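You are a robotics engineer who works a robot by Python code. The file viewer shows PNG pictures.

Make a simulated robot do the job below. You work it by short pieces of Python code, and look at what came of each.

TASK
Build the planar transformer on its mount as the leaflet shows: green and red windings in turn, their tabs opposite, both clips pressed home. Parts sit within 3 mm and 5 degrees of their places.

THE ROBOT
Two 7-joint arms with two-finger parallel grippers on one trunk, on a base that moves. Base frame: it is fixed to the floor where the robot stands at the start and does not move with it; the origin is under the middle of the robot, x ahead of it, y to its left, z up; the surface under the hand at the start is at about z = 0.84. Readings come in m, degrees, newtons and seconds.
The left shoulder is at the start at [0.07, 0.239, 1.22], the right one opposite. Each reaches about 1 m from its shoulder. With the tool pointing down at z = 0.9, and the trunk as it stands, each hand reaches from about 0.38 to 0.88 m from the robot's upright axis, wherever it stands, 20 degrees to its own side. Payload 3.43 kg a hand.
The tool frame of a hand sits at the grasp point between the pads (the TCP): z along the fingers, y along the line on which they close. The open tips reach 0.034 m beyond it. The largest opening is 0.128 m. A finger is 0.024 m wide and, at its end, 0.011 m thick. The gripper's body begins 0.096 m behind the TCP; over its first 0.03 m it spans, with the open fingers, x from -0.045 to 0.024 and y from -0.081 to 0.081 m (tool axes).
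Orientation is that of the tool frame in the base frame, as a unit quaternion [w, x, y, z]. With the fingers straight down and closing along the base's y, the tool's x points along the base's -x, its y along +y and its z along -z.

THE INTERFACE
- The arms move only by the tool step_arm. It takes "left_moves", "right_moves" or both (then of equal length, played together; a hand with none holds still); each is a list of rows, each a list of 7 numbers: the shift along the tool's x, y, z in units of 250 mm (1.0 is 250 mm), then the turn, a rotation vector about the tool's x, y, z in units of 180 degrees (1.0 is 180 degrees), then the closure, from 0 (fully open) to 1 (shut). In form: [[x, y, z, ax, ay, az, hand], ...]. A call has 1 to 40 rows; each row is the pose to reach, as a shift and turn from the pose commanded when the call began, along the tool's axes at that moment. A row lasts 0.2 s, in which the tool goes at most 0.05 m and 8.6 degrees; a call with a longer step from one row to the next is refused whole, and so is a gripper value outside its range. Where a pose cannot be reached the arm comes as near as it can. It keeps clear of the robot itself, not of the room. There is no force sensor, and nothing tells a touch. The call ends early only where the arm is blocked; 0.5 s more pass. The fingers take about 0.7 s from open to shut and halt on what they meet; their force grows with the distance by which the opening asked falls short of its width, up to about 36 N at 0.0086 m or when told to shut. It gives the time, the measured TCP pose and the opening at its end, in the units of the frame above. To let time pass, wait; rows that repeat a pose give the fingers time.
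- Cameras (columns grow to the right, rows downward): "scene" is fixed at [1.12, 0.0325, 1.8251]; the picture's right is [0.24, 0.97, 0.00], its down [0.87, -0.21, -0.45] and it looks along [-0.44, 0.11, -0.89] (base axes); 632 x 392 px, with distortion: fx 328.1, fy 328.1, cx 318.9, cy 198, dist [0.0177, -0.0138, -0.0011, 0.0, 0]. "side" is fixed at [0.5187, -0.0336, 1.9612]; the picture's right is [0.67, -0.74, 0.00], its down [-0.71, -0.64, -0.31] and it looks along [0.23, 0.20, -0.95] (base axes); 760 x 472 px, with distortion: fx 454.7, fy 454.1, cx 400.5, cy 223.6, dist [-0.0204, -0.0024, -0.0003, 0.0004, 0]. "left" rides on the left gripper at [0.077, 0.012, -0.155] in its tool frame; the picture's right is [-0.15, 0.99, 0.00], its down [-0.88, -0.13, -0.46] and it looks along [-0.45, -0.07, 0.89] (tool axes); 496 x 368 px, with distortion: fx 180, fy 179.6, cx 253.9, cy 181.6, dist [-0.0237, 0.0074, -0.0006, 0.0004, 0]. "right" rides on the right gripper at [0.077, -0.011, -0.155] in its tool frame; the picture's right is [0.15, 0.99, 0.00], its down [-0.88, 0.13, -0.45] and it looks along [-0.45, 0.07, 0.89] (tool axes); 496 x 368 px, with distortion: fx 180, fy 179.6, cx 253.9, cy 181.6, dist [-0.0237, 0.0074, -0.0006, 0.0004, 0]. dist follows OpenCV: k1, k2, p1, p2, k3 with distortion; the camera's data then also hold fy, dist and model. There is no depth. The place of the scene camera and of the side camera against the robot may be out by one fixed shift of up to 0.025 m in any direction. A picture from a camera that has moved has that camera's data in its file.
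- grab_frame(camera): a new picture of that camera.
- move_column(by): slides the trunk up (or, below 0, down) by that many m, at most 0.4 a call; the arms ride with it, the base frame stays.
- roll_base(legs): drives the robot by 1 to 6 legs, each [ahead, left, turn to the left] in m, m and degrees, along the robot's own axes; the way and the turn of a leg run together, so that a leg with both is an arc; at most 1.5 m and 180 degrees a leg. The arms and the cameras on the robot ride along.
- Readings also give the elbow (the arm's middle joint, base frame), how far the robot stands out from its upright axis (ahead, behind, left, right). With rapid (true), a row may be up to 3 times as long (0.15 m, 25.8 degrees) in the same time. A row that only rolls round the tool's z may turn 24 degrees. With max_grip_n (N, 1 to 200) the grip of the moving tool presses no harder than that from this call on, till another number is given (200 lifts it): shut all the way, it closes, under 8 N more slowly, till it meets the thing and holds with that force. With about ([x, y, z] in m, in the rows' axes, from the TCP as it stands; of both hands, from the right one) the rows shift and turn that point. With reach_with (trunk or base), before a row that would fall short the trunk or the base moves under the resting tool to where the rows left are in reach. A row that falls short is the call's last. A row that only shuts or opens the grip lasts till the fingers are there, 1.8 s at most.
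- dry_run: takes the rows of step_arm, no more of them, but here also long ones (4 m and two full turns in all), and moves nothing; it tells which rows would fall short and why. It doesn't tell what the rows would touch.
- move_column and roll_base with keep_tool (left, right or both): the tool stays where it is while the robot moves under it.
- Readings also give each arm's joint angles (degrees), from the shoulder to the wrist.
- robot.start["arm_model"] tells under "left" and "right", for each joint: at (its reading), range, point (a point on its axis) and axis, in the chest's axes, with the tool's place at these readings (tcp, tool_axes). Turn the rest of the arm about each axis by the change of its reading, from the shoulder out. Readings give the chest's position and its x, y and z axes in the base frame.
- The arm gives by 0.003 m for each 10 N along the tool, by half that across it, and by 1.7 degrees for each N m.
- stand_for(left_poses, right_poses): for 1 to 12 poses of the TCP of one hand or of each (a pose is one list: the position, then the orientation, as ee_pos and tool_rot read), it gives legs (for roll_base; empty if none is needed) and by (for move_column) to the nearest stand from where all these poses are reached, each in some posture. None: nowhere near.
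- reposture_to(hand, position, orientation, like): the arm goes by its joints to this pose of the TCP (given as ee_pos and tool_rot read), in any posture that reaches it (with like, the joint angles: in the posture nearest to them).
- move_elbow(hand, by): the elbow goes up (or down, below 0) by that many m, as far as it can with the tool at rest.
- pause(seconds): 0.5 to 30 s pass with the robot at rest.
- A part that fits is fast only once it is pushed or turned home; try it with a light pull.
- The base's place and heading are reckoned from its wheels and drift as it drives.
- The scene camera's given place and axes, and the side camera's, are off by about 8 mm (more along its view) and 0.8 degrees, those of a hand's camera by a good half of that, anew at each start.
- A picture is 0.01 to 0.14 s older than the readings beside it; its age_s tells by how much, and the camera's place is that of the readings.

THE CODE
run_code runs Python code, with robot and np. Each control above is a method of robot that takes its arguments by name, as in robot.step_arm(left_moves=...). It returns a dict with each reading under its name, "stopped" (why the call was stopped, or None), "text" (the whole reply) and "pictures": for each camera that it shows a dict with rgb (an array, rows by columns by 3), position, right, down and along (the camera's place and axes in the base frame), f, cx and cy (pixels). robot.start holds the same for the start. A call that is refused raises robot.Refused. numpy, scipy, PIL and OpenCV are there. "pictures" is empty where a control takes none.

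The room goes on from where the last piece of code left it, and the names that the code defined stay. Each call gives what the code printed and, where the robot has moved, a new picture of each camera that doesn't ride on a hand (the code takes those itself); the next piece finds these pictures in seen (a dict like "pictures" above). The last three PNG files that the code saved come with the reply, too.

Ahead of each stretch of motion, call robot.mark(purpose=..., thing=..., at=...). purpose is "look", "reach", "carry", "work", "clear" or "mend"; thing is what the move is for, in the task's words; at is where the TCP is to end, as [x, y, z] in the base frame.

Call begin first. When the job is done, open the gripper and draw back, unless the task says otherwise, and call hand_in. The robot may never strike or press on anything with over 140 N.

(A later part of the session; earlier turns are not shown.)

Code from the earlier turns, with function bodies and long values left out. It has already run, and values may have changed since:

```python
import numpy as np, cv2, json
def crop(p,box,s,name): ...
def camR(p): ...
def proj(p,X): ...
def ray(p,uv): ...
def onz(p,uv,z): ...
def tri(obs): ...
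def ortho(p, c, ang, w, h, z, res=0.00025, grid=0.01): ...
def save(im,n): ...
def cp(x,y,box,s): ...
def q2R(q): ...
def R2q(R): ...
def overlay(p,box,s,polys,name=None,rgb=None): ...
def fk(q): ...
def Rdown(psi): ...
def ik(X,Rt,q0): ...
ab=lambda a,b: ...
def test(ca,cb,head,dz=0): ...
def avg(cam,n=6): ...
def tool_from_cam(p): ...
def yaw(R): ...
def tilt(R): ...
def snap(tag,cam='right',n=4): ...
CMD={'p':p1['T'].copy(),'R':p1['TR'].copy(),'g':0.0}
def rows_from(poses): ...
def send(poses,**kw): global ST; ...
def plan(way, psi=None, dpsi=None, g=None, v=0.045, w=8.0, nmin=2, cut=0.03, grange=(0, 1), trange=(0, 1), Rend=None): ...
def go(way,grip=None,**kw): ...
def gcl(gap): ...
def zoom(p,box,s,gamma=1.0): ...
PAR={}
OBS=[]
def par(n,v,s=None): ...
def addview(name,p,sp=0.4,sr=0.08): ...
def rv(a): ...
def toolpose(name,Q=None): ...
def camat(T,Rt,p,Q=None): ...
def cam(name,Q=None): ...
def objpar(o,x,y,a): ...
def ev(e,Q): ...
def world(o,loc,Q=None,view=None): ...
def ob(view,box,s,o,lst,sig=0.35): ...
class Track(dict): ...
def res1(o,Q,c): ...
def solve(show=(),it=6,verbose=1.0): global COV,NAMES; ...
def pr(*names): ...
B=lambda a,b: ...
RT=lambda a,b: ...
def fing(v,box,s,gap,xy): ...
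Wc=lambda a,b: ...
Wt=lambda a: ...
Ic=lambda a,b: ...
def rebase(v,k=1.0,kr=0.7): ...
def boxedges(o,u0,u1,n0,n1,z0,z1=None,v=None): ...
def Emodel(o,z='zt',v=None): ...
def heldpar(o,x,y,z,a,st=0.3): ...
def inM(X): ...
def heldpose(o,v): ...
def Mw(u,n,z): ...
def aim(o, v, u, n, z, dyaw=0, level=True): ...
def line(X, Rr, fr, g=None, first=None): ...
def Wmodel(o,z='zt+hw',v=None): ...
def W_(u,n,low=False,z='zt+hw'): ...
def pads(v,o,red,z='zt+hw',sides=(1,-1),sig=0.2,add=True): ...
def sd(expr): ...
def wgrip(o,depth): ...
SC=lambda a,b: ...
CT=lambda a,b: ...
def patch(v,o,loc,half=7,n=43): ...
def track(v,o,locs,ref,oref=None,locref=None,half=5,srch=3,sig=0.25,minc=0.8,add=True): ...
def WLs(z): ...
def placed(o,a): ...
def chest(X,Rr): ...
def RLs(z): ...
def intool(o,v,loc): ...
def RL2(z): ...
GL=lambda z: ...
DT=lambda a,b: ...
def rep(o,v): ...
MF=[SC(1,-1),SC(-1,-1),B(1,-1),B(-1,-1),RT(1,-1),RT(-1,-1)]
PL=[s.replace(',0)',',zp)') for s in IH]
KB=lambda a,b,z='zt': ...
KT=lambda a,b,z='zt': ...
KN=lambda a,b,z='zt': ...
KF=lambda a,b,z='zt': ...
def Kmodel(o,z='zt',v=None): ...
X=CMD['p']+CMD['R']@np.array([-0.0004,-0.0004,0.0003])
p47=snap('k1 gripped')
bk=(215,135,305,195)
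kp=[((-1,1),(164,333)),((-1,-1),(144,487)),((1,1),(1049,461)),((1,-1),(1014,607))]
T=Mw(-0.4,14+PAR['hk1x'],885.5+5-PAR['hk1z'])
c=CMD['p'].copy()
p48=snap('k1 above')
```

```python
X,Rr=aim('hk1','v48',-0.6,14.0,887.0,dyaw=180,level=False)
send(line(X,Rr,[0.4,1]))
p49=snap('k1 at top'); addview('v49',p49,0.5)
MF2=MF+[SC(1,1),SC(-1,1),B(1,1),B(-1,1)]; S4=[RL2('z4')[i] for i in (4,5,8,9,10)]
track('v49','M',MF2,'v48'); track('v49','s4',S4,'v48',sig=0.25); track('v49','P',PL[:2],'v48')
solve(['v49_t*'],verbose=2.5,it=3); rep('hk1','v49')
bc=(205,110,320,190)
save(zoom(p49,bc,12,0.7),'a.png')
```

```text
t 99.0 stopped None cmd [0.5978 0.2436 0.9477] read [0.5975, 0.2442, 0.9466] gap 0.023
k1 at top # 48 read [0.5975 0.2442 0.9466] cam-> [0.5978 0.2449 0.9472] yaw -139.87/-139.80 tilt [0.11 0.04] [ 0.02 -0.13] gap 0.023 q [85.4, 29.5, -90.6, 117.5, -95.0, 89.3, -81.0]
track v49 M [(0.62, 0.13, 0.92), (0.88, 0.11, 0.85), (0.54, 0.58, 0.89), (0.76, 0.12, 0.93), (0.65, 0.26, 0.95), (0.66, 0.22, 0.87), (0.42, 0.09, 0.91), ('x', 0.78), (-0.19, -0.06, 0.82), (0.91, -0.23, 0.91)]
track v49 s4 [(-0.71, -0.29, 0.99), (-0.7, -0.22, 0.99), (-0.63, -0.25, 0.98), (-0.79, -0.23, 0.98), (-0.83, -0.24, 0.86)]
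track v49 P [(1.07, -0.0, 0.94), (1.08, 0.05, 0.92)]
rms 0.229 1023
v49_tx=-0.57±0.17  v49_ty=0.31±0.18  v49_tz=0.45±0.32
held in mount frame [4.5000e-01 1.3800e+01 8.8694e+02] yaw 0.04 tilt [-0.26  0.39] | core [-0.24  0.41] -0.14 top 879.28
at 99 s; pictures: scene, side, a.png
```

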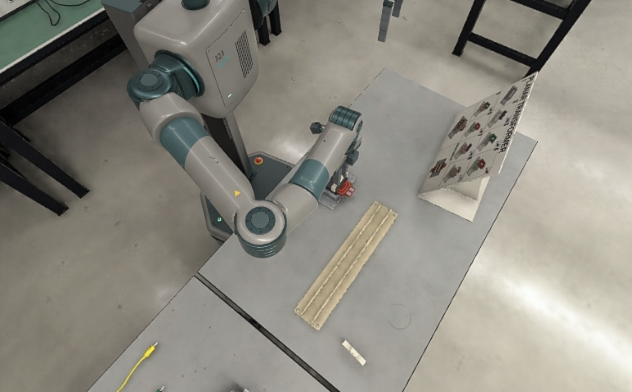

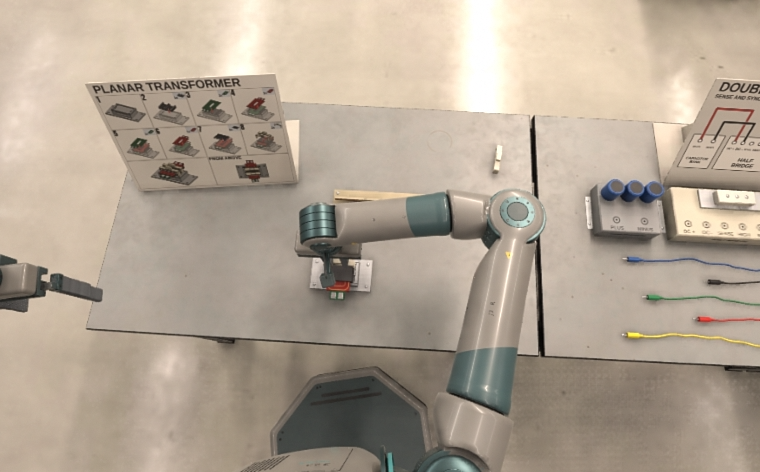

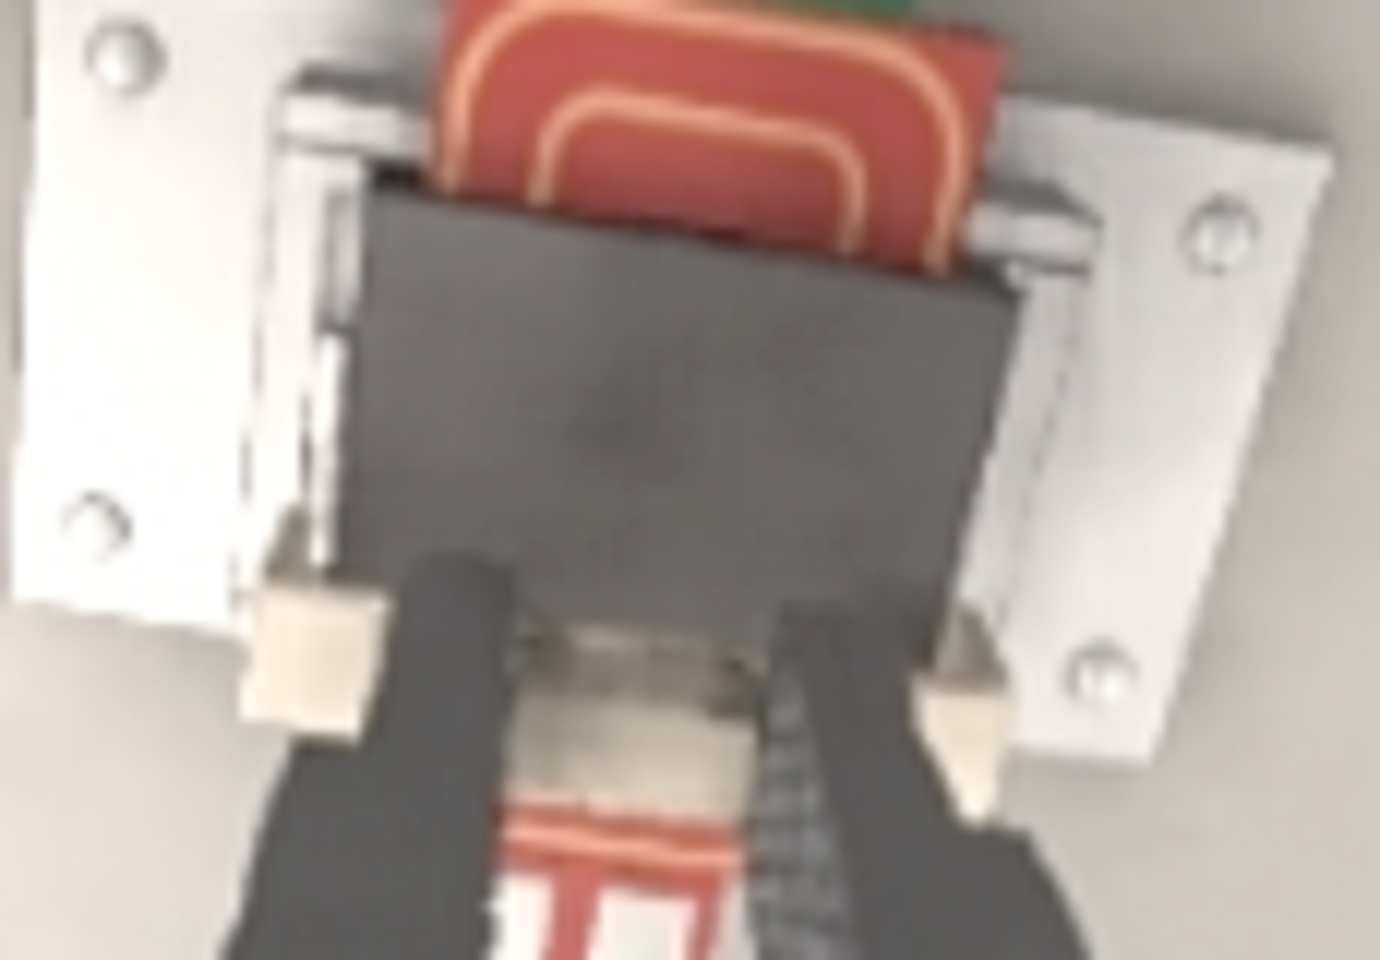

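```python
X,Rr=aim('hk1','v49',-0.65,14.0,870.0,dyaw=180,level=False)
send(line(X,Rr,[0.02,0.15,0.45,0.8,1]))
p50=snap('k1 at rim'); addview('v50',p50,0.5)
track('v50','M',MF2,'v49'); track('v50','s4',S4,'v49',sig=0.25); track('v50','P',PL[:2],'v49')
solve(['v50_t*'],verbose=2.5,it=3); rep('hk1','v50')
save(zoom(p50,bc,12,0.7),'a.png')
```

```text
t 100.3 stopped None cmd [0.5972 0.2446 0.9308] read [0.5961, 0.2446, 0.9293] gap 0.023
k1 at rim # 49 read [0.5961 0.2446 0.9293] cam-> [0.5962 0.2455 0.9299] yaw -139.87/-139.83 tilt [ 0.15 -0.07] [-0.04 -0.07] gap 0.023 q [83.9, 29.4, -91.5, 117.2, -97.0, 88.4, -81.0]
track v50 M [(-0.22, -0.06, 0.89), (-0.39, -0.04, 0.87), (-0.09, 0.26, 0.89), (0.46, -0.0, 0.9), (-0.3, 0.06, 0.92), (-0.13, -0.02, 0.91), (-0.13, -0.07, 0.91), (0.02, -0.04, 0.85), (-0.8, -0.33, 0.87), (-0.31, -0.21, 0.94)]
track v50 s4 [(0.08, -0.06, 0.98), (0.07, 0.1, 0.98), (0.07, -0.06, 0.98), (0.11, 0.12, 0.97), (0.46, 0.26, 0.9)]
track v50 P [(-0.21, -0.15, 0.89), (0.12, -0.24, 0.91)]
rms 0.228 1040
v50_tx=0.12±0.16  v50_ty=-0.13±0.17  v50_tz=0.37±0.28
held in mount frame [-9.0000e-02  1.3210e+01  8.6956e+02] yaw 0.05 tilt [-0.24  0.42] | core [-0.24  0.41] -0.14 top 879.27
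at 100 s; pictures: scene, side, a.png
```

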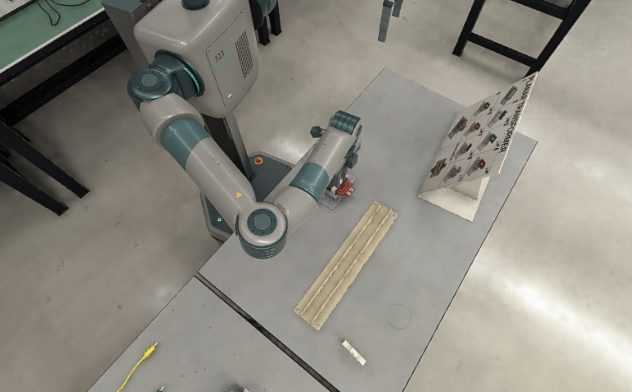

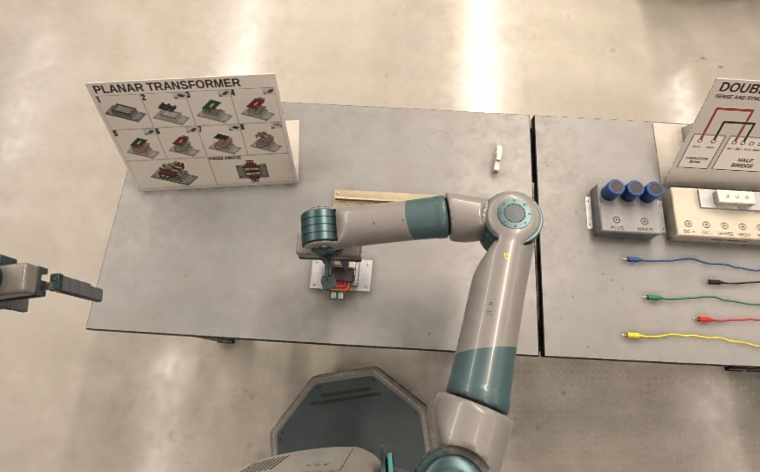

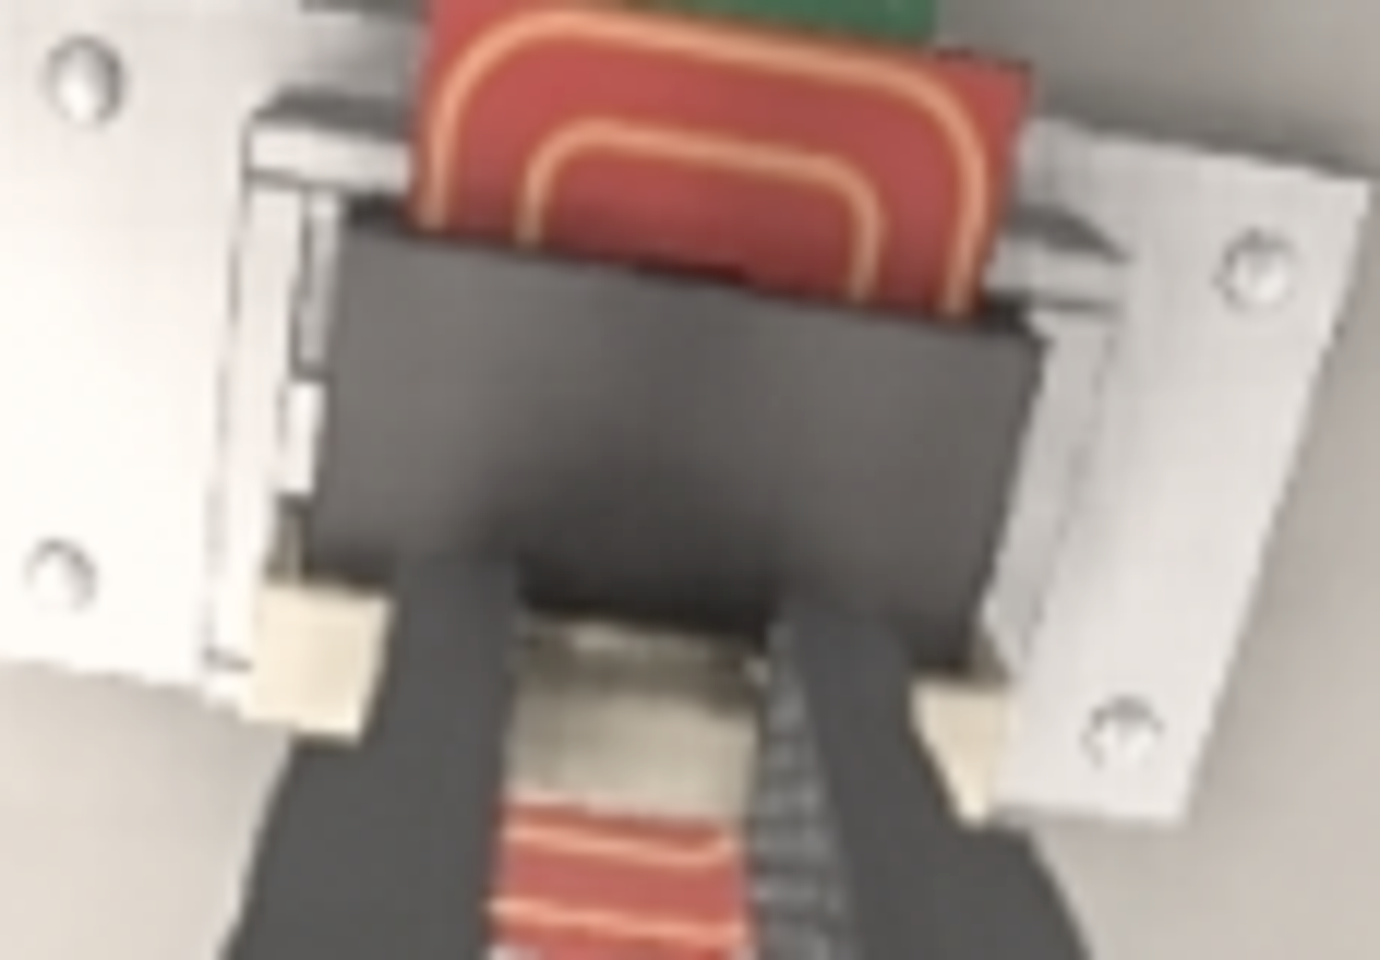

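```python
X,Rr=aim('hk1','v50',-0.3,14.0,862.0,dyaw=180,level=False)
send(line(X,Rr,[0.1,0.4,0.75,1]))
p51=snap('k1 in'); addview('v51',p51,0.5)
track('v51','M',MF2,'v50'); track('v51','s4',S4,'v50',sig=0.25); track('v51','P',PL[:2],'v50')
KHL=[KB(-1,1,'0'),KB(-1,-1,'0'),KB(1,1,'0')]
track('v51','hk1',KHL,'v50',half=4,minc=0.5,add=False)
solve(['v51_t*'],verbose=2.5,it=3); rep('hk1','v51')
save(zoom(p51,bc,12,0.7),'a.png')
```

```text
t 101.4 stopped None cmd [0.5977 0.2453 0.9232] read [0.5974, 0.245, 0.9259] gap 0.023
k1 in # 50 read [0.5974 0.245  0.9259] cam-> [0.5972 0.2444 0.9248] yaw -139.87/-139.86 tilt [ 0.15 -0.07] [ 0.15 -0.07] gap 0.023 q [83.5, 29.3, -91.8, 116.9, -97.5, 88.2, -81.2]
track v51 M [(0.96, 0.36, 0.97), (1.07, 0.31, 0.9), (0.64, 0.3, 0.91), (0.88, 0.31, 0.88), (1.14, 0.36, 0.94), (1.42, 0.2, 0.92), (0.98, 0.52, 0.92), (1.07, 0.09, 0.84), (1.14, 0.54, 0.93), (1.06, 0.27, 0.95)]
track v51 s4 [(-0.96, -0.31, 0.99), (-0.95, -0.41, 0.98), (-1.01, -0.27, 0.99), (-1.1, -0.36, 0.98), (-0.78, -0.3, 0.94)]
track v51 P [(1.06, 0.28, 0.92), (1.14, 0.04, 0.94)]
track v51 hk1 [(-0.01, -0.03, 0.96), ('x', 0.7), (-0.2, 0.02, 0.9)]
rms 0.227 1057
v51_tx=-0.80±0.15  v51_ty=0.50±0.16  v51_tz=0.16±0.28
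held in mount frame [-1.7000e-01  1.3610e+01  8.6508e+02] yaw 0.04 tilt [-0.31  0.4 ] | core [-0.25  0.41] -0.14 top 879.26
at 101 s; pictures: scene, side, a.png
```

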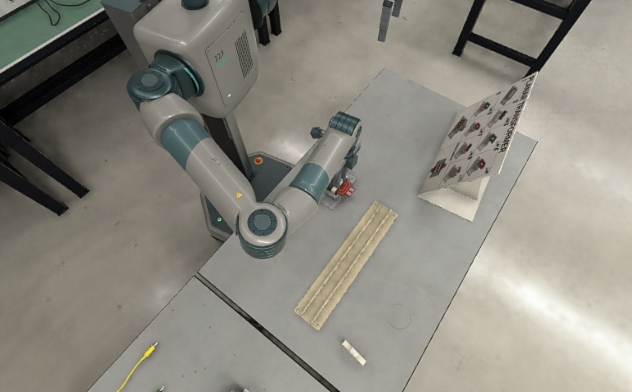

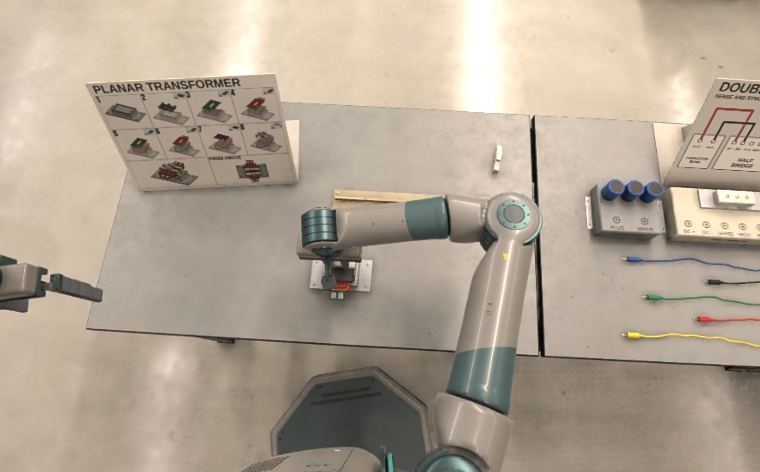

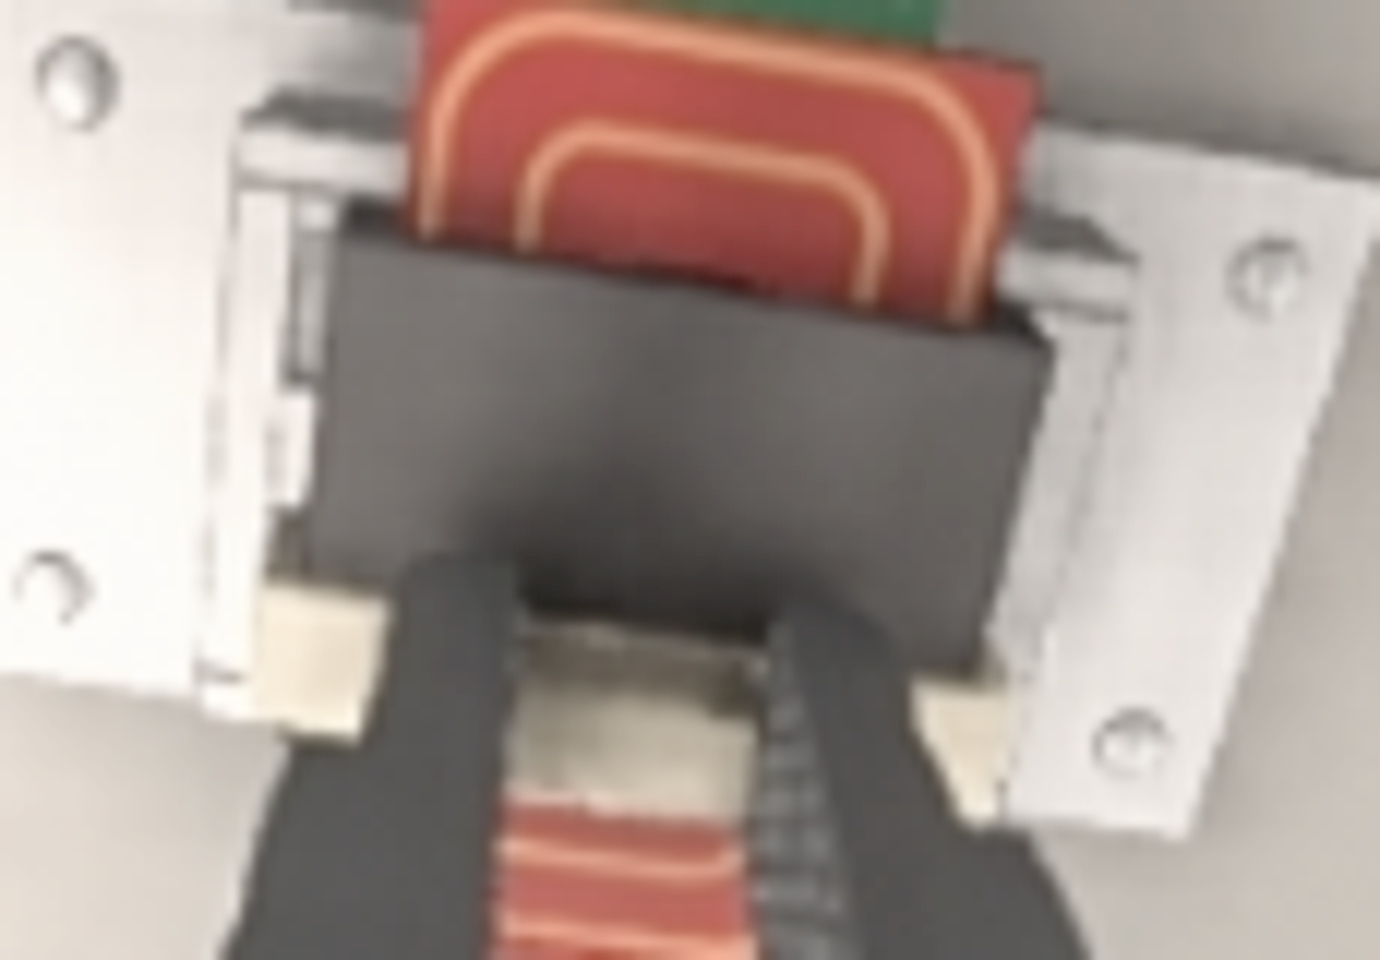

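```python
robot.mark(purpose='work',thing='first clip (press home)',at=[CMD['p'][0],CMD['p'][1],0.922])
c=CMD['p'].copy()
send([(c-[0,0,dz],CMD['R'],1.0) for dz in (0.002,0.004,0.006)])
p52=snap('k1 press'); addview('v52',p52,0.5,0.12)
track('v52','M',MF2,'v51'); track('v52','s4',S4,'v51',sig=0.25); track('v52','P',PL[:2],'v51')
track('v52','hk1',KHL,'v50',half=4,minc=0.5,add=False)
solve(['v52_t*'],verbose=2.5,it=3); rep('hk1','v52')
save(zoom(p52,bc,12,0.7),'a.png')
```

```text
t 102.2 stopped None cmd [0.5977 0.2453 0.9172] read [0.5975, 0.245, 0.926] gap 0.023
k1 press # 51 read [0.5975 0.245  0.926 ] cam-> [0.5972 0.2443 0.9248] yaw -139.87/-139.82 tilt [ 0.15 -0.07] [ 0.15 -0.04] gap 0.023 q [83.4, 29.3, -91.7, 116.6, -97.5, 88.2, -81.4]
track v52 M [(0.82, 0.34, 0.97), (1.09, 0.34, 0.97), (0.94, 0.45, 0.97), (1.03, 0.32, 0.97), (0.8, 0.31, 0.96), (1.02, 0.3, 0.98), (0.88, 0.34, 0.95), (0.89, 0.35, 0.95), (0.96, 0.27, 0.97), (0.96, 0.38, 0.99)]
track v52 s4 [(-0.8, -0.24, 0.99), (-0.99, -0.27, 0.99), (-0.82, -0.28, 0.99), (-0.98, -0.3, 0.99), (-0.93, -0.28, 0.96)]
track v52 P [(0.83, 0.3, 0.97), (0.96, 0.4, 0.98)]
track v52 hk1 [(0.02, -0.02, 0.96), (-0.66, -0.77, 0.7), (-0.11, -0.01, 0.9)]
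rms 0.225 1074
v52_tx=-0.72±0.16  v52_ty=0.43±0.17  v52_tz=0.14±0.28
held in mount frame [-5.0000e-02  1.3630e+01  8.6513e+02] yaw 0.08 tilt [-0.28  0.38] | core [-0.25  0.41] -0.14 top 879.24
at 102 s; pictures: scene, side, a.png
```

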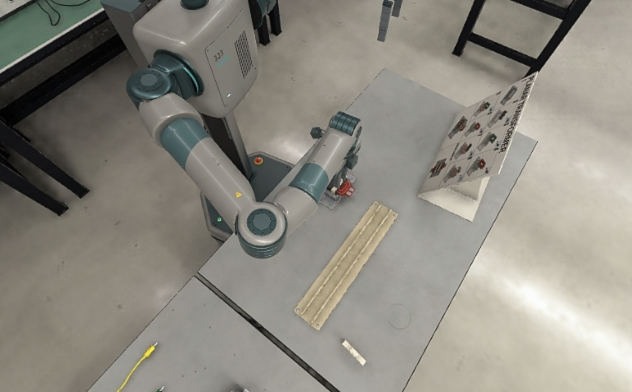

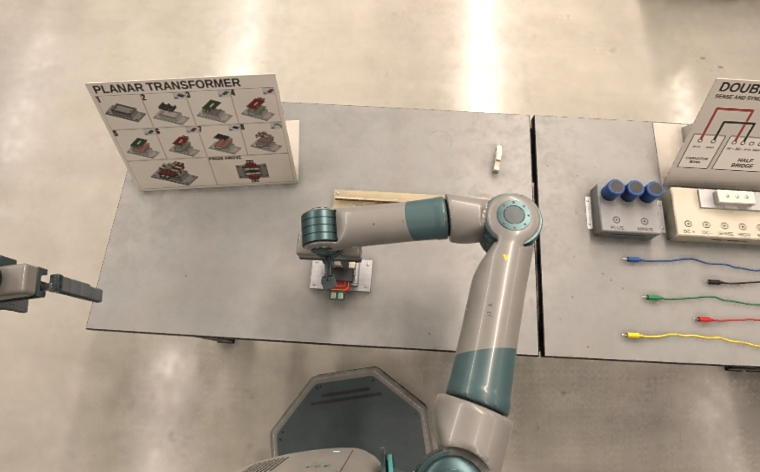

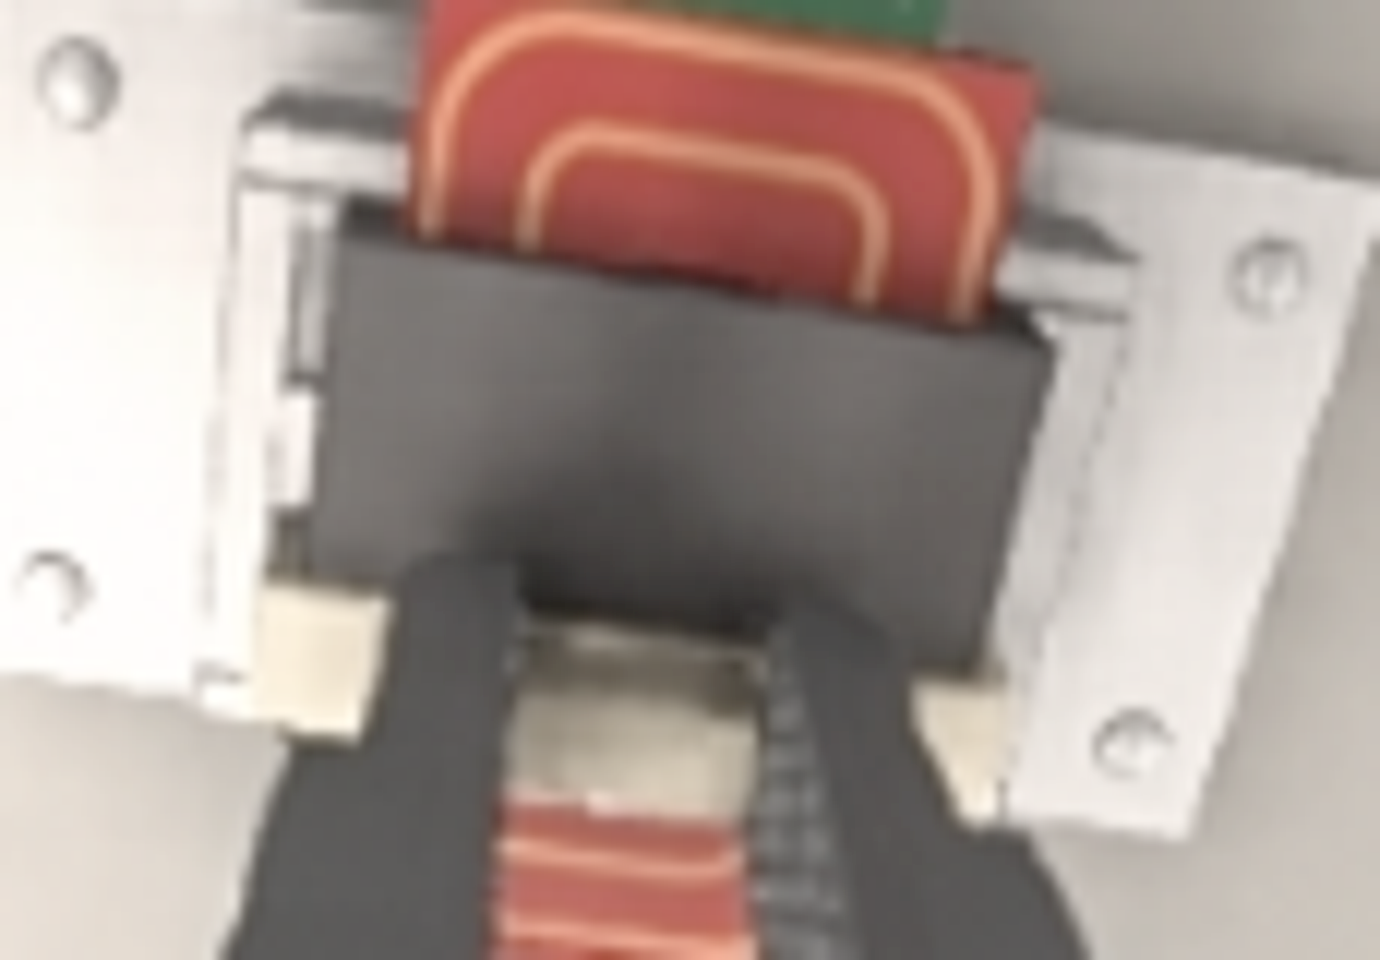

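```python
robot.mark(purpose='work',thing='first clip (light pull test)',at=[CMD['p'][0],CMD['p'][1],0.9255])
c=CMD['p'].copy()
send([(np.r_[c[:2],z],CMD['R'],1.0) for z in (0.9225,0.927,0.9298)])
p53=snap('k1 pull'); addview('v53',p53,0.5,0.12)
track('v53','M',MF2,'v51'); track('v53','s4',S4,'v51',sig=0.25); track('v53','P',PL[:2],'v51',add=False)
track('v53','hk1',KHL,'v50',half=4,minc=0.5,add=False)
solve(['v53_t*'],verbose=2.5,it=3); rep('hk1','v53')
save(zoom(p53,bc,12,0.7),'a.png')
```

```text
t 103.1 stopped None cmd [0.5977 0.2453 0.9298] read [0.5977, 0.2447, 0.9264] gap 0.023
k1 pull # 52 read [0.5977 0.2447 0.9264] cam-> [0.5975 0.2441 0.9252] yaw -139.87/-139.85 tilt [ 0.15 -0.07] [ 0.15 -0.03] gap 0.023 q [83.5, 29.4, -91.6, 117.2, -97.4, 88.3, -81.0]
track v53 M [(0.81, 0.33, 0.93), (1.07, 0.3, 0.94), (1.37, 0.49, 0.95), (1.18, 0.36, 0.96), (0.61, 0.16, 0.93), (1.09, 0.3, 0.97), (0.78, 0.33, 0.86), (0.88, 0.34, 0.87), (1.49, 0.14, 0.89), (0.84, 0.49, 0.97)]
track v53 s4 [(-0.83, -0.21, 0.99), (-0.97, -0.22, 0.99), (-0.87, -0.24, 0.99), (-0.96, -0.25, 0.99), (-1.15, -0.26, 0.96)]
track v53 P [(0.75, 0.27, 0.93), (1.03, 0.34, 0.97)]
track v53 hk1 [(0.01, 0.01, 0.96), (-3.28, 0.0, 0.79), (-0.12, 0.0, 0.87)]
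rms 0.224 1089
v53_tx=-0.70±0.17  v53_ty=0.50±0.18  v53_tz=-0.02±0.28
held in mount frame [1.6000e-01 1.3670e+01 8.6537e+02] yaw 0.07 tilt [-0.25  0.36] | core [-0.25  0.41] -0.14 top 879.23
at 103 s; pictures: scene, side, a.png
```

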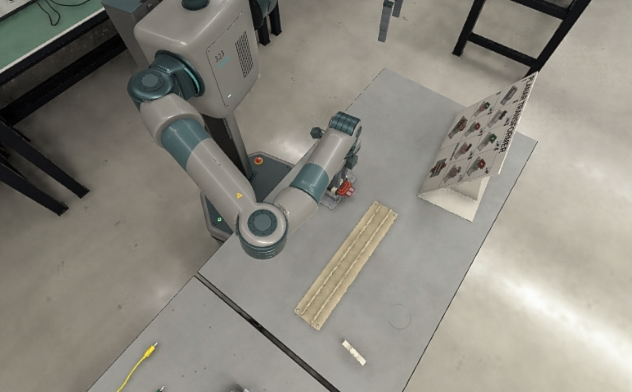

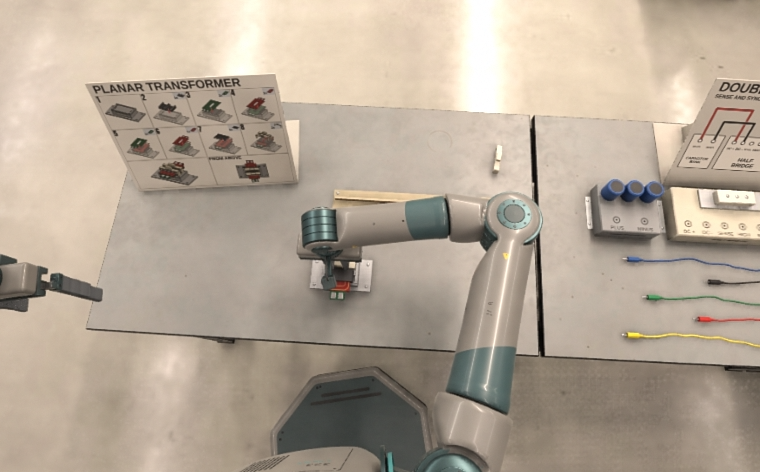

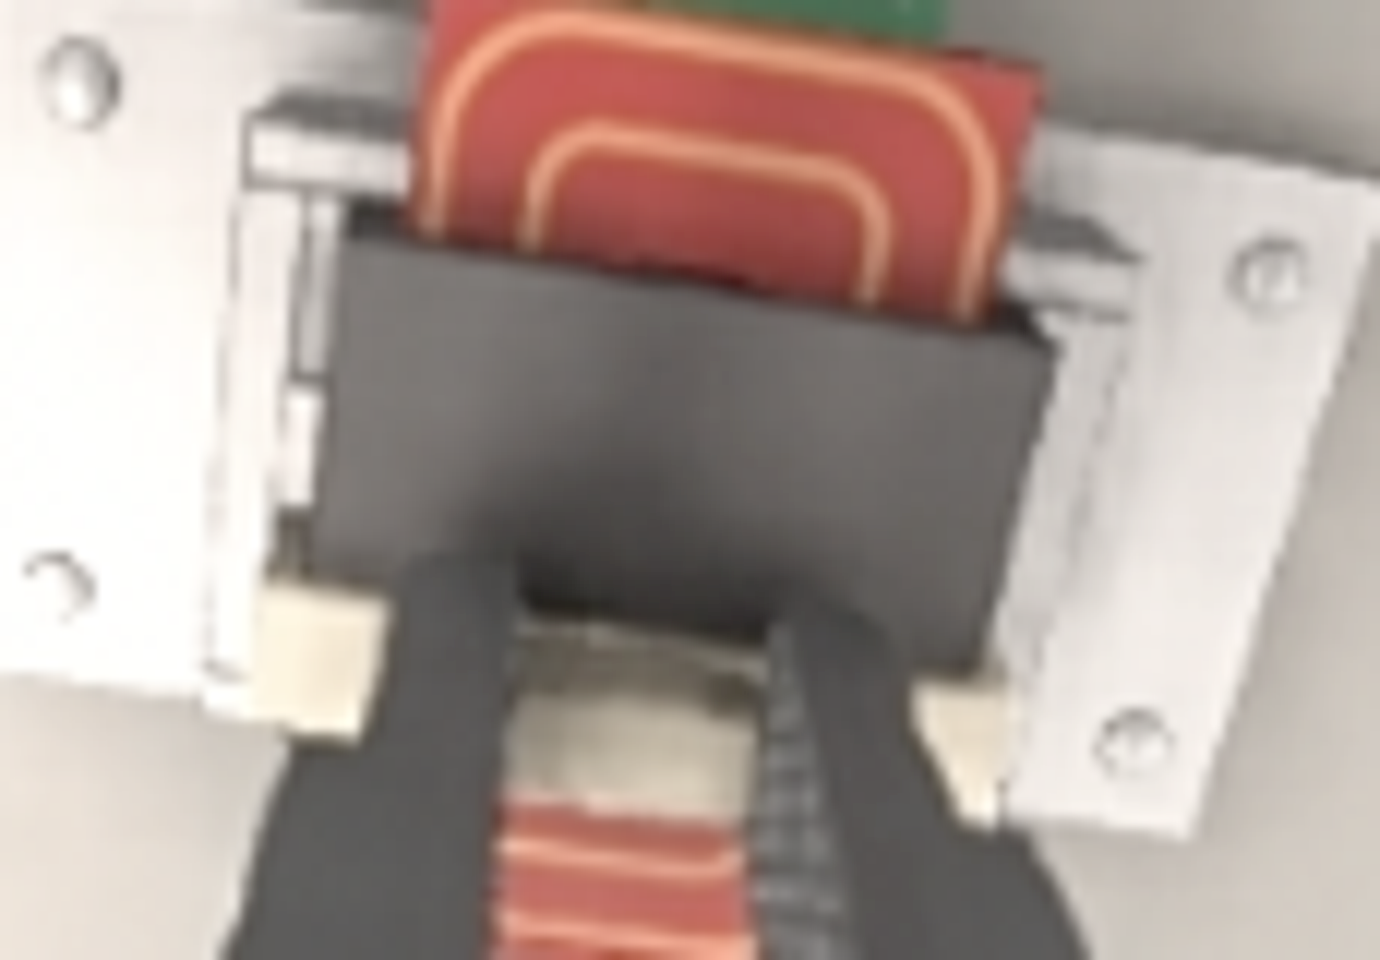

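```python
c=CMD['p'].copy()
robot.mark(purpose='clear',thing='first clip',at=[c[0],c[1],0.96])
send([(np.r_[c[:2],0.927],CMD['R'],1.0),(np.r_[c[:2],0.927],CMD['R'],gcl(0.04))])
p54=snap('k1 released'); addview('v54',p54,0.5)
save(zoom(p54,bc,10,0.7),'b.png')
assert p54['gap']>0.035
G=world('k2','(0,0,zt+KH+34+1.5)')
robot.mark(purpose='reach',thing='second clip',at=[float(v) for v in G])
poses=plan([[c[0],c[1],0.965],[G[0],G[1],0.96],[G[0],G[1],0.921]],psi=PAR['k2a']+90,g=gcl(0.045),v=0.045,trange=(0.06,0.93),cut=0.025)
d=robot.dry_run(right_moves=rows_from(poses+[(G,poses[-1][1],poses[-1][2])]))['text']; print(d); assert 'every row' in d
send(poses)
p55=snap('above k2'); addview('v55',p55,0.5)
bk=(205,120,315,215)
save(np.hstack([overlay(cam('v55'),bk,8,Kmodel('k2')),zoom(p55,bk,8)]),'a.png')
```

```text
t 103.7 stopped None cmd [0.5977 0.2453 0.927 ] read [0.5986, 0.2457, 0.928] gap 0.0401
k1 released # 53 read [0.5986 0.2457 0.928 ] cam-> [0.5992 0.2447 0.9286] yaw -139.87/-139.85 tilt [0.11 0.04] [0.17 0.09] gap 0.0401 q [83.6, 29.5, -91.5, 117.1, -97.5, 88.3, -81.3]
every row is in reach
t 107.5 stopped None cmd [1.0911 0.1515 0.921 ] read [1.0925, 0.1515, 0.9209] gap 0.0442
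above k2 # 54 read [1.0925 0.1515 0.9209] cam-> [1.0923 0.1516 0.921 ] yaw 123.44/123.39 tilt [-0.36  0.06] [-0.25  0.2 ] gap 0.0442 q [82.2, 42.8, -84.6, 44.3, -93.8, 85.8, -70.9]
at 108 s; pictures: scene, side, b.png, a.png
```

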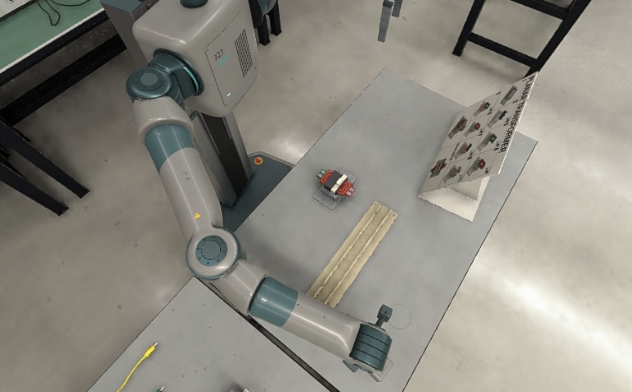

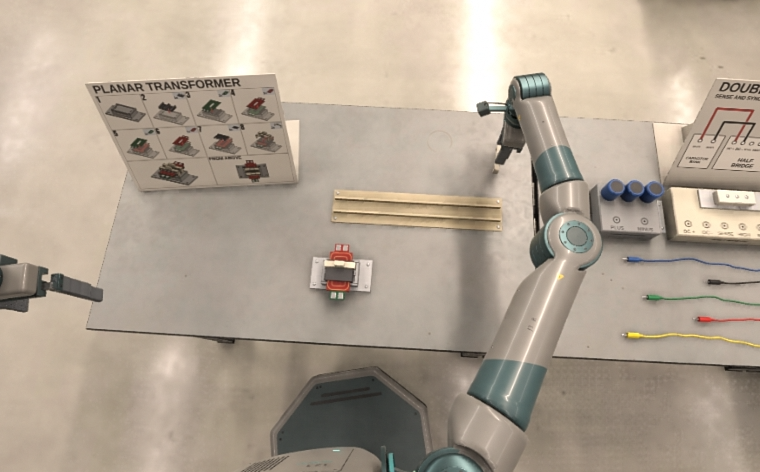

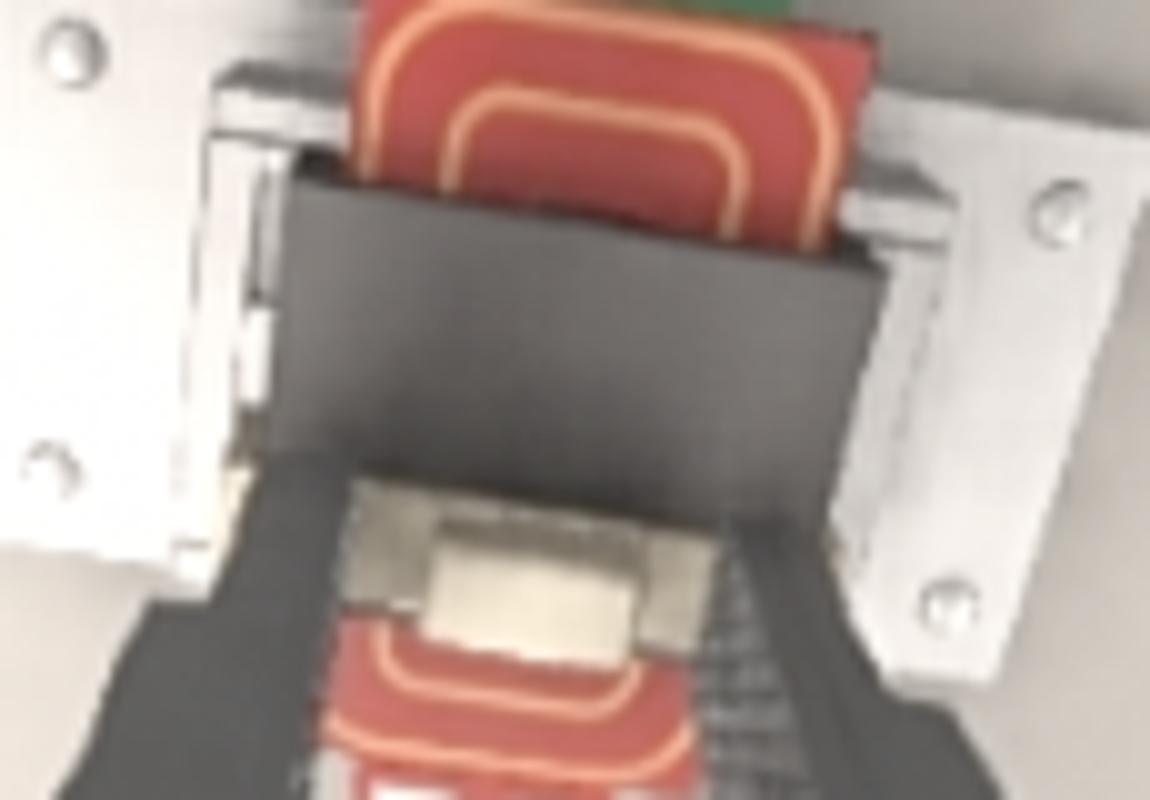

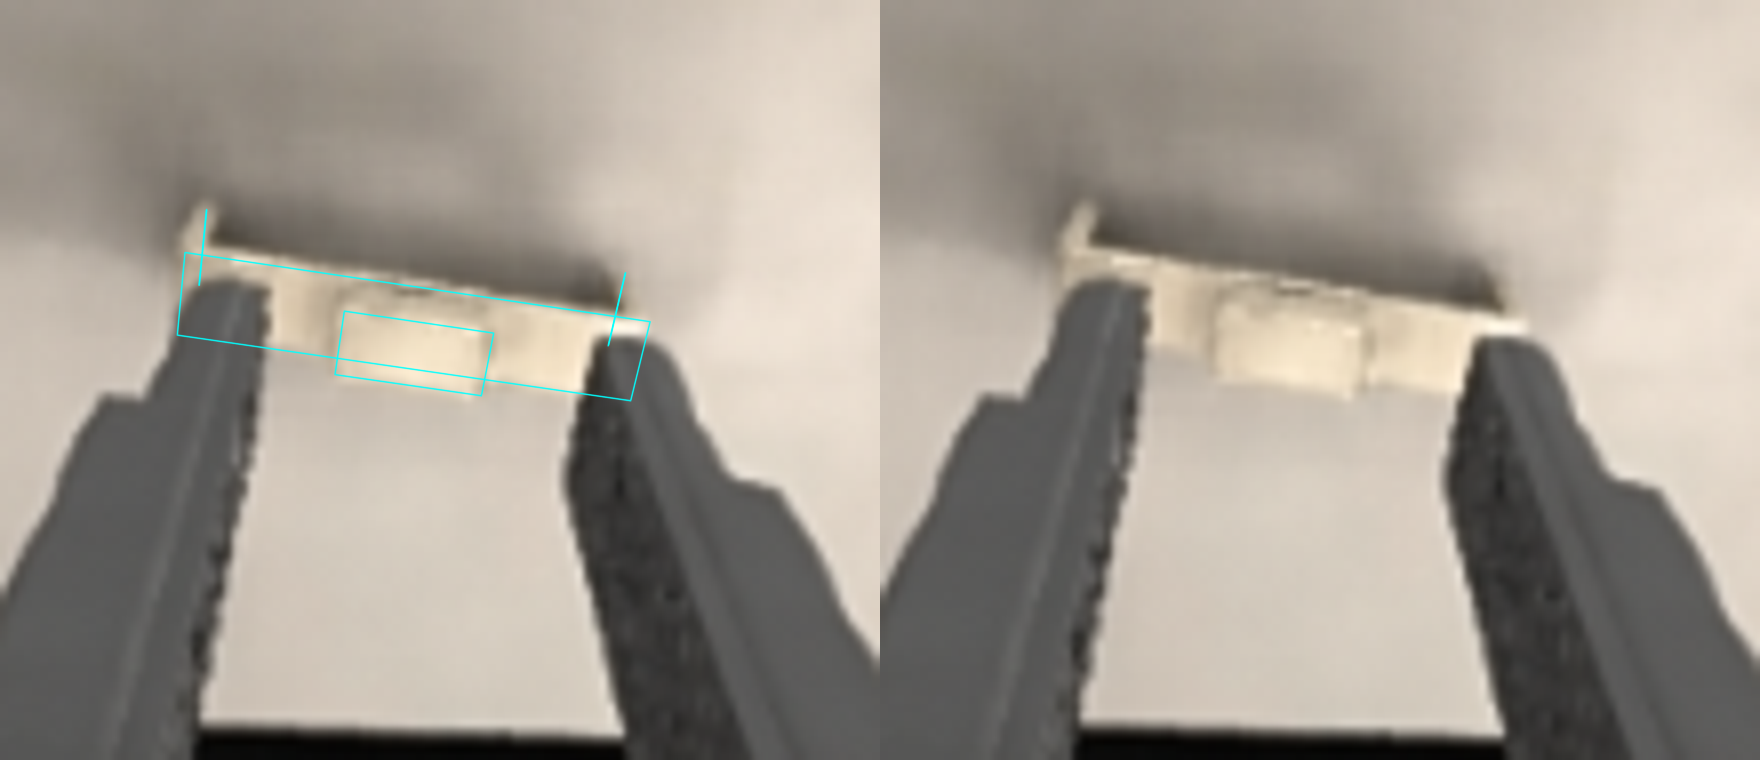

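```python
track('v54','M',MF2,'v51'); track('v54','s4',S4,'v51',sig=0.25); track('v54','P',PL[:2],'v51',add=False)
c1=Mw(0,13.6,0); objpar('Q1',c1[0],c1[1],PAR['Ma']+180); par('zq1',865,4)
ob('v54',(205,110),10,'Q1',[(KT(-1,1,'zq1'),(433,540)),(KT(1,1,'zq1'),(640,568)),(KT(1,-1,'zq1'),(624,670)),(KT(-1,-1,'zq1'),(420,641))],0.4)
for xy,s in [((356,482),1),((720,536),1),((345,612),-1),((697,655),-1)]: OBS.append(dict(v='v54',o='Q1',loc=KB(-1,s,'zq1'),loc2=KB(1,s,'zq1'),uv=cp(*xy,(205,110),10),sig=0.3))
ob('v55',(205,120),8,'k2',[(KT(-1,1),(343,311)),(KT(1,1),(490,332)),(KT(1,-1),(476,398)),(KT(-1,-1),(334,378)),(KB(1,1),(648,324)),(KB(-1,1),(183,252)),(KF(-1,1),(203,203))],0.35)
par('zq1',865.2,0.3)
solve(['k2*','v54_t*','v55_t*'],verbose=2.5,it=3); print('clip 1 if still at the latched height:',inM(world('Q1',(0,0,PAR['zq1']))).round(2),PAR['Q1a']-PAR['Ma'], toolpose('v54')[0], toolpose('v53')[0])
save(np.hstack([overlay(cam('v54'),(220,140,305,190),10,Kmodel('Q1','zq1')),overlay(cam('v53'),(220,140,305,190),10,Kmodel('Q1','zq1'))]),'a.png')
sdv=seen['side']; scv=seen['scene']
save(np.hstack([zoom(sdv,(305,235,380,305),11),zoom(scv,(305,155,365,215),13)[:770]]),'b.png')
```

```text
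track v54 M [(0.93, 0.33, 0.93), (0.65, 0.18, 0.88), (1.14, 0.19, 0.9), (0.04, -0.24, 0.93), (0.38, 0.36, 0.92), (0.46, 0.32, 0.94), (0.88, 0.47, 0.89), (-0.03, 0.57, 0.86), (0.75, 0.93, 0.95), (0.3, 0.78, 0.91)]
track v54 s4 [(-0.51, -0.28, 0.98), (-0.23, -0.44, 0.99), (-0.46, -0.35, 0.98), (-0.32, -0.45, 0.98), (-0.98, -0.52, 0.87)]
track v54 P [(0.75, 0.36, 0.94), (0.17, 0.66, 0.92)]
rms 0.228 1119
k2x=1091.03±0.42  k2y=151.30±0.37  k2a=32.68±0.35  v54_tx=-0.46±0.15  v54_ty=0.25±0.16  v54_tz=-0.91±0.28  v55_tx=0.10±0.40  v55_ty=0.13±0.37  v55_tz=-0.07±0.46
clip 1 if still at the latched height: [5.7000e-01 1.3310e+01 8.6531e+02] 180.05024752404483 [0.59845196 0.24542519 0.92736871] [0.59690836 0.24490643 0.92580319]
at 108 s; pictures: a.png, b.png
```

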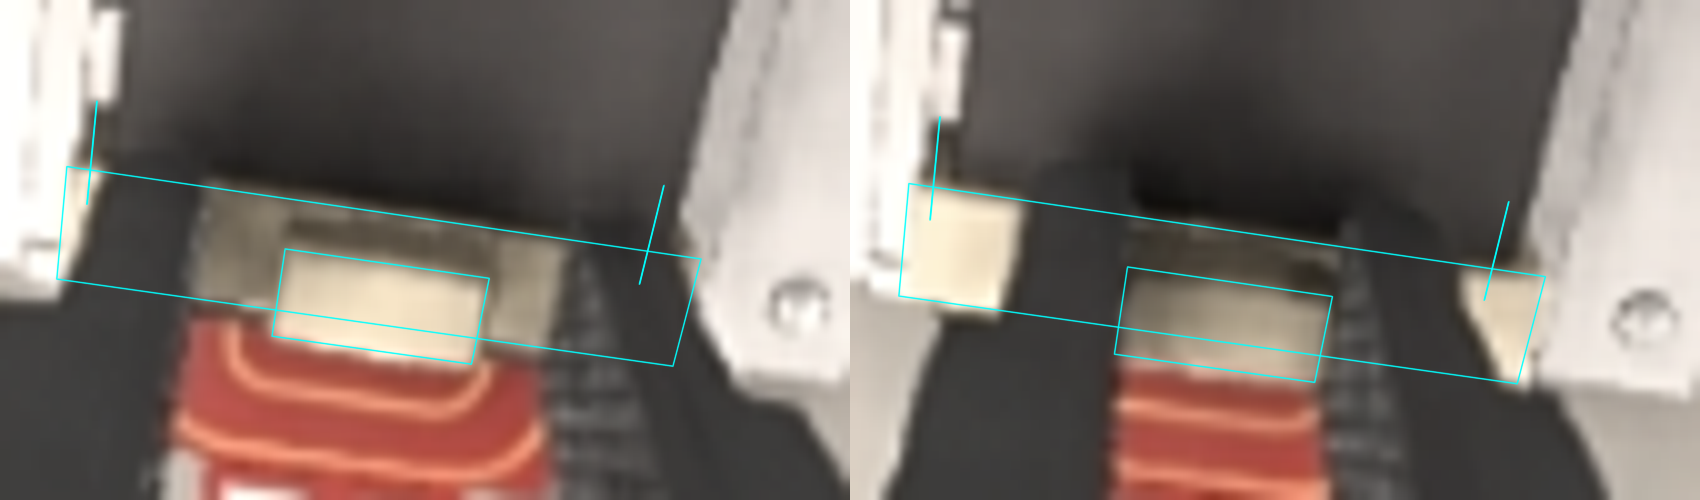

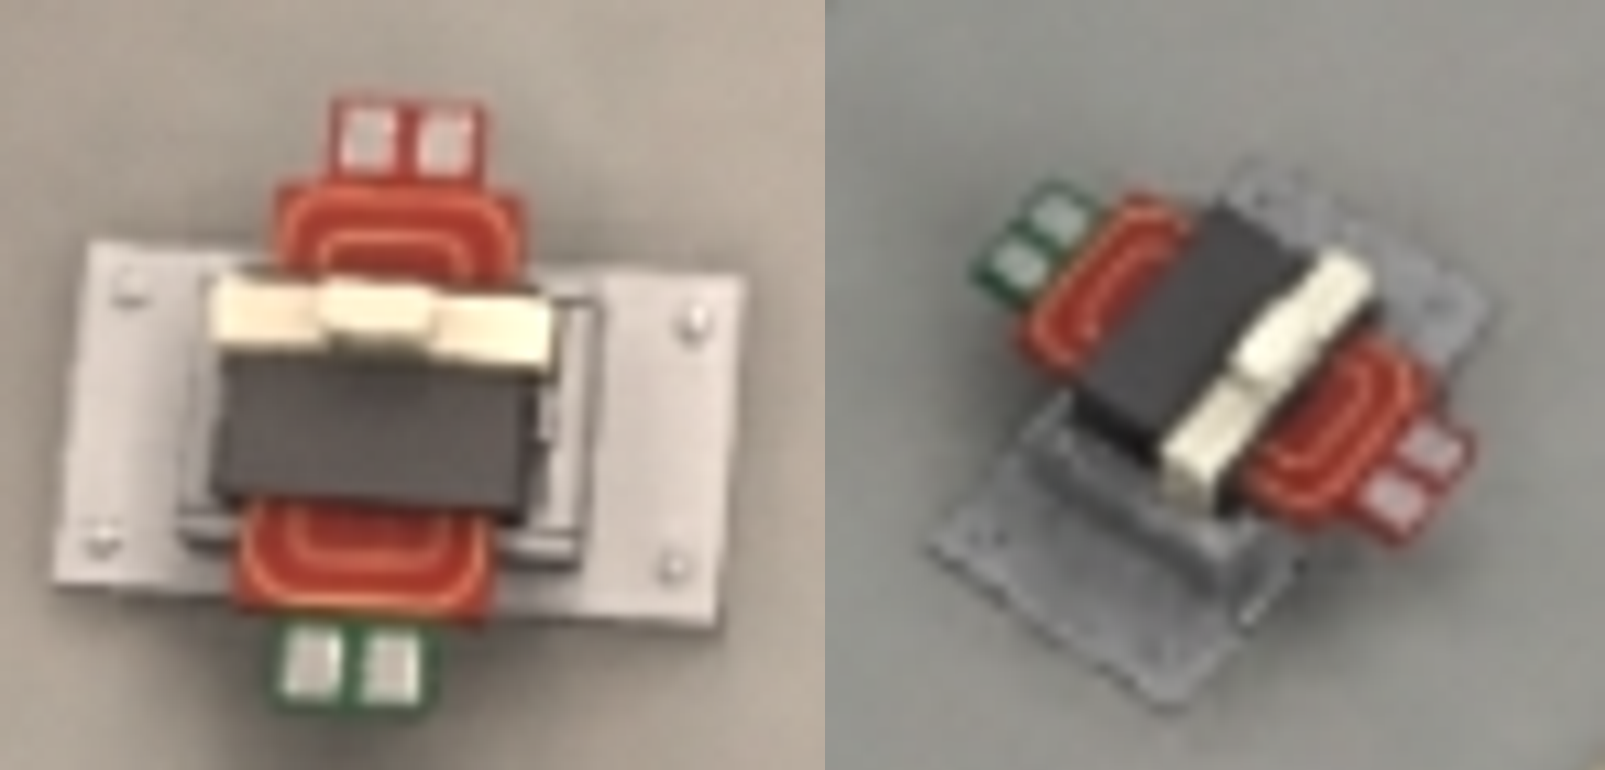

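```python
rebase('v55',1.0,0.6)
X=world('k2','(0,0,zt+KH+34+1.5)'); Rr=Rdown(PAR['k2a']+90)
send(line(X,Rr,[0.3,0.7,1]))
p56=snap('at k2'); addview('v56',p56,0.5)
print('bar top in tool',intool('k2','v56','(0,0,zt+KH)'))
save(overlay(cam('v56'),(215,135,305,195),10,Kmodel('k2')),'a.png')
```

```text
rebase [ 1.42  0.16 -0.14] [0.13 0.29 0.28]
t 108.7 stopped None cmd [1.091  0.1513 0.8989] read [1.0897, 0.1516, 0.9] gap 0.0442
at k2 # 55 read [1.0897 0.1516 0.9   ] cam-> [1.0923 0.1533 0.8995] yaw 122.36/122.52 tilt [0. 0.] [ 0.05 -0.01] gap 0.0442 q [80.4, 42.5, -84.7, 44.1, -94.1, 83.8, -69.8]
bar top in tool [-0.98 -0.62 36.29]
at 109 s; pictures: scene, side, a.png
```

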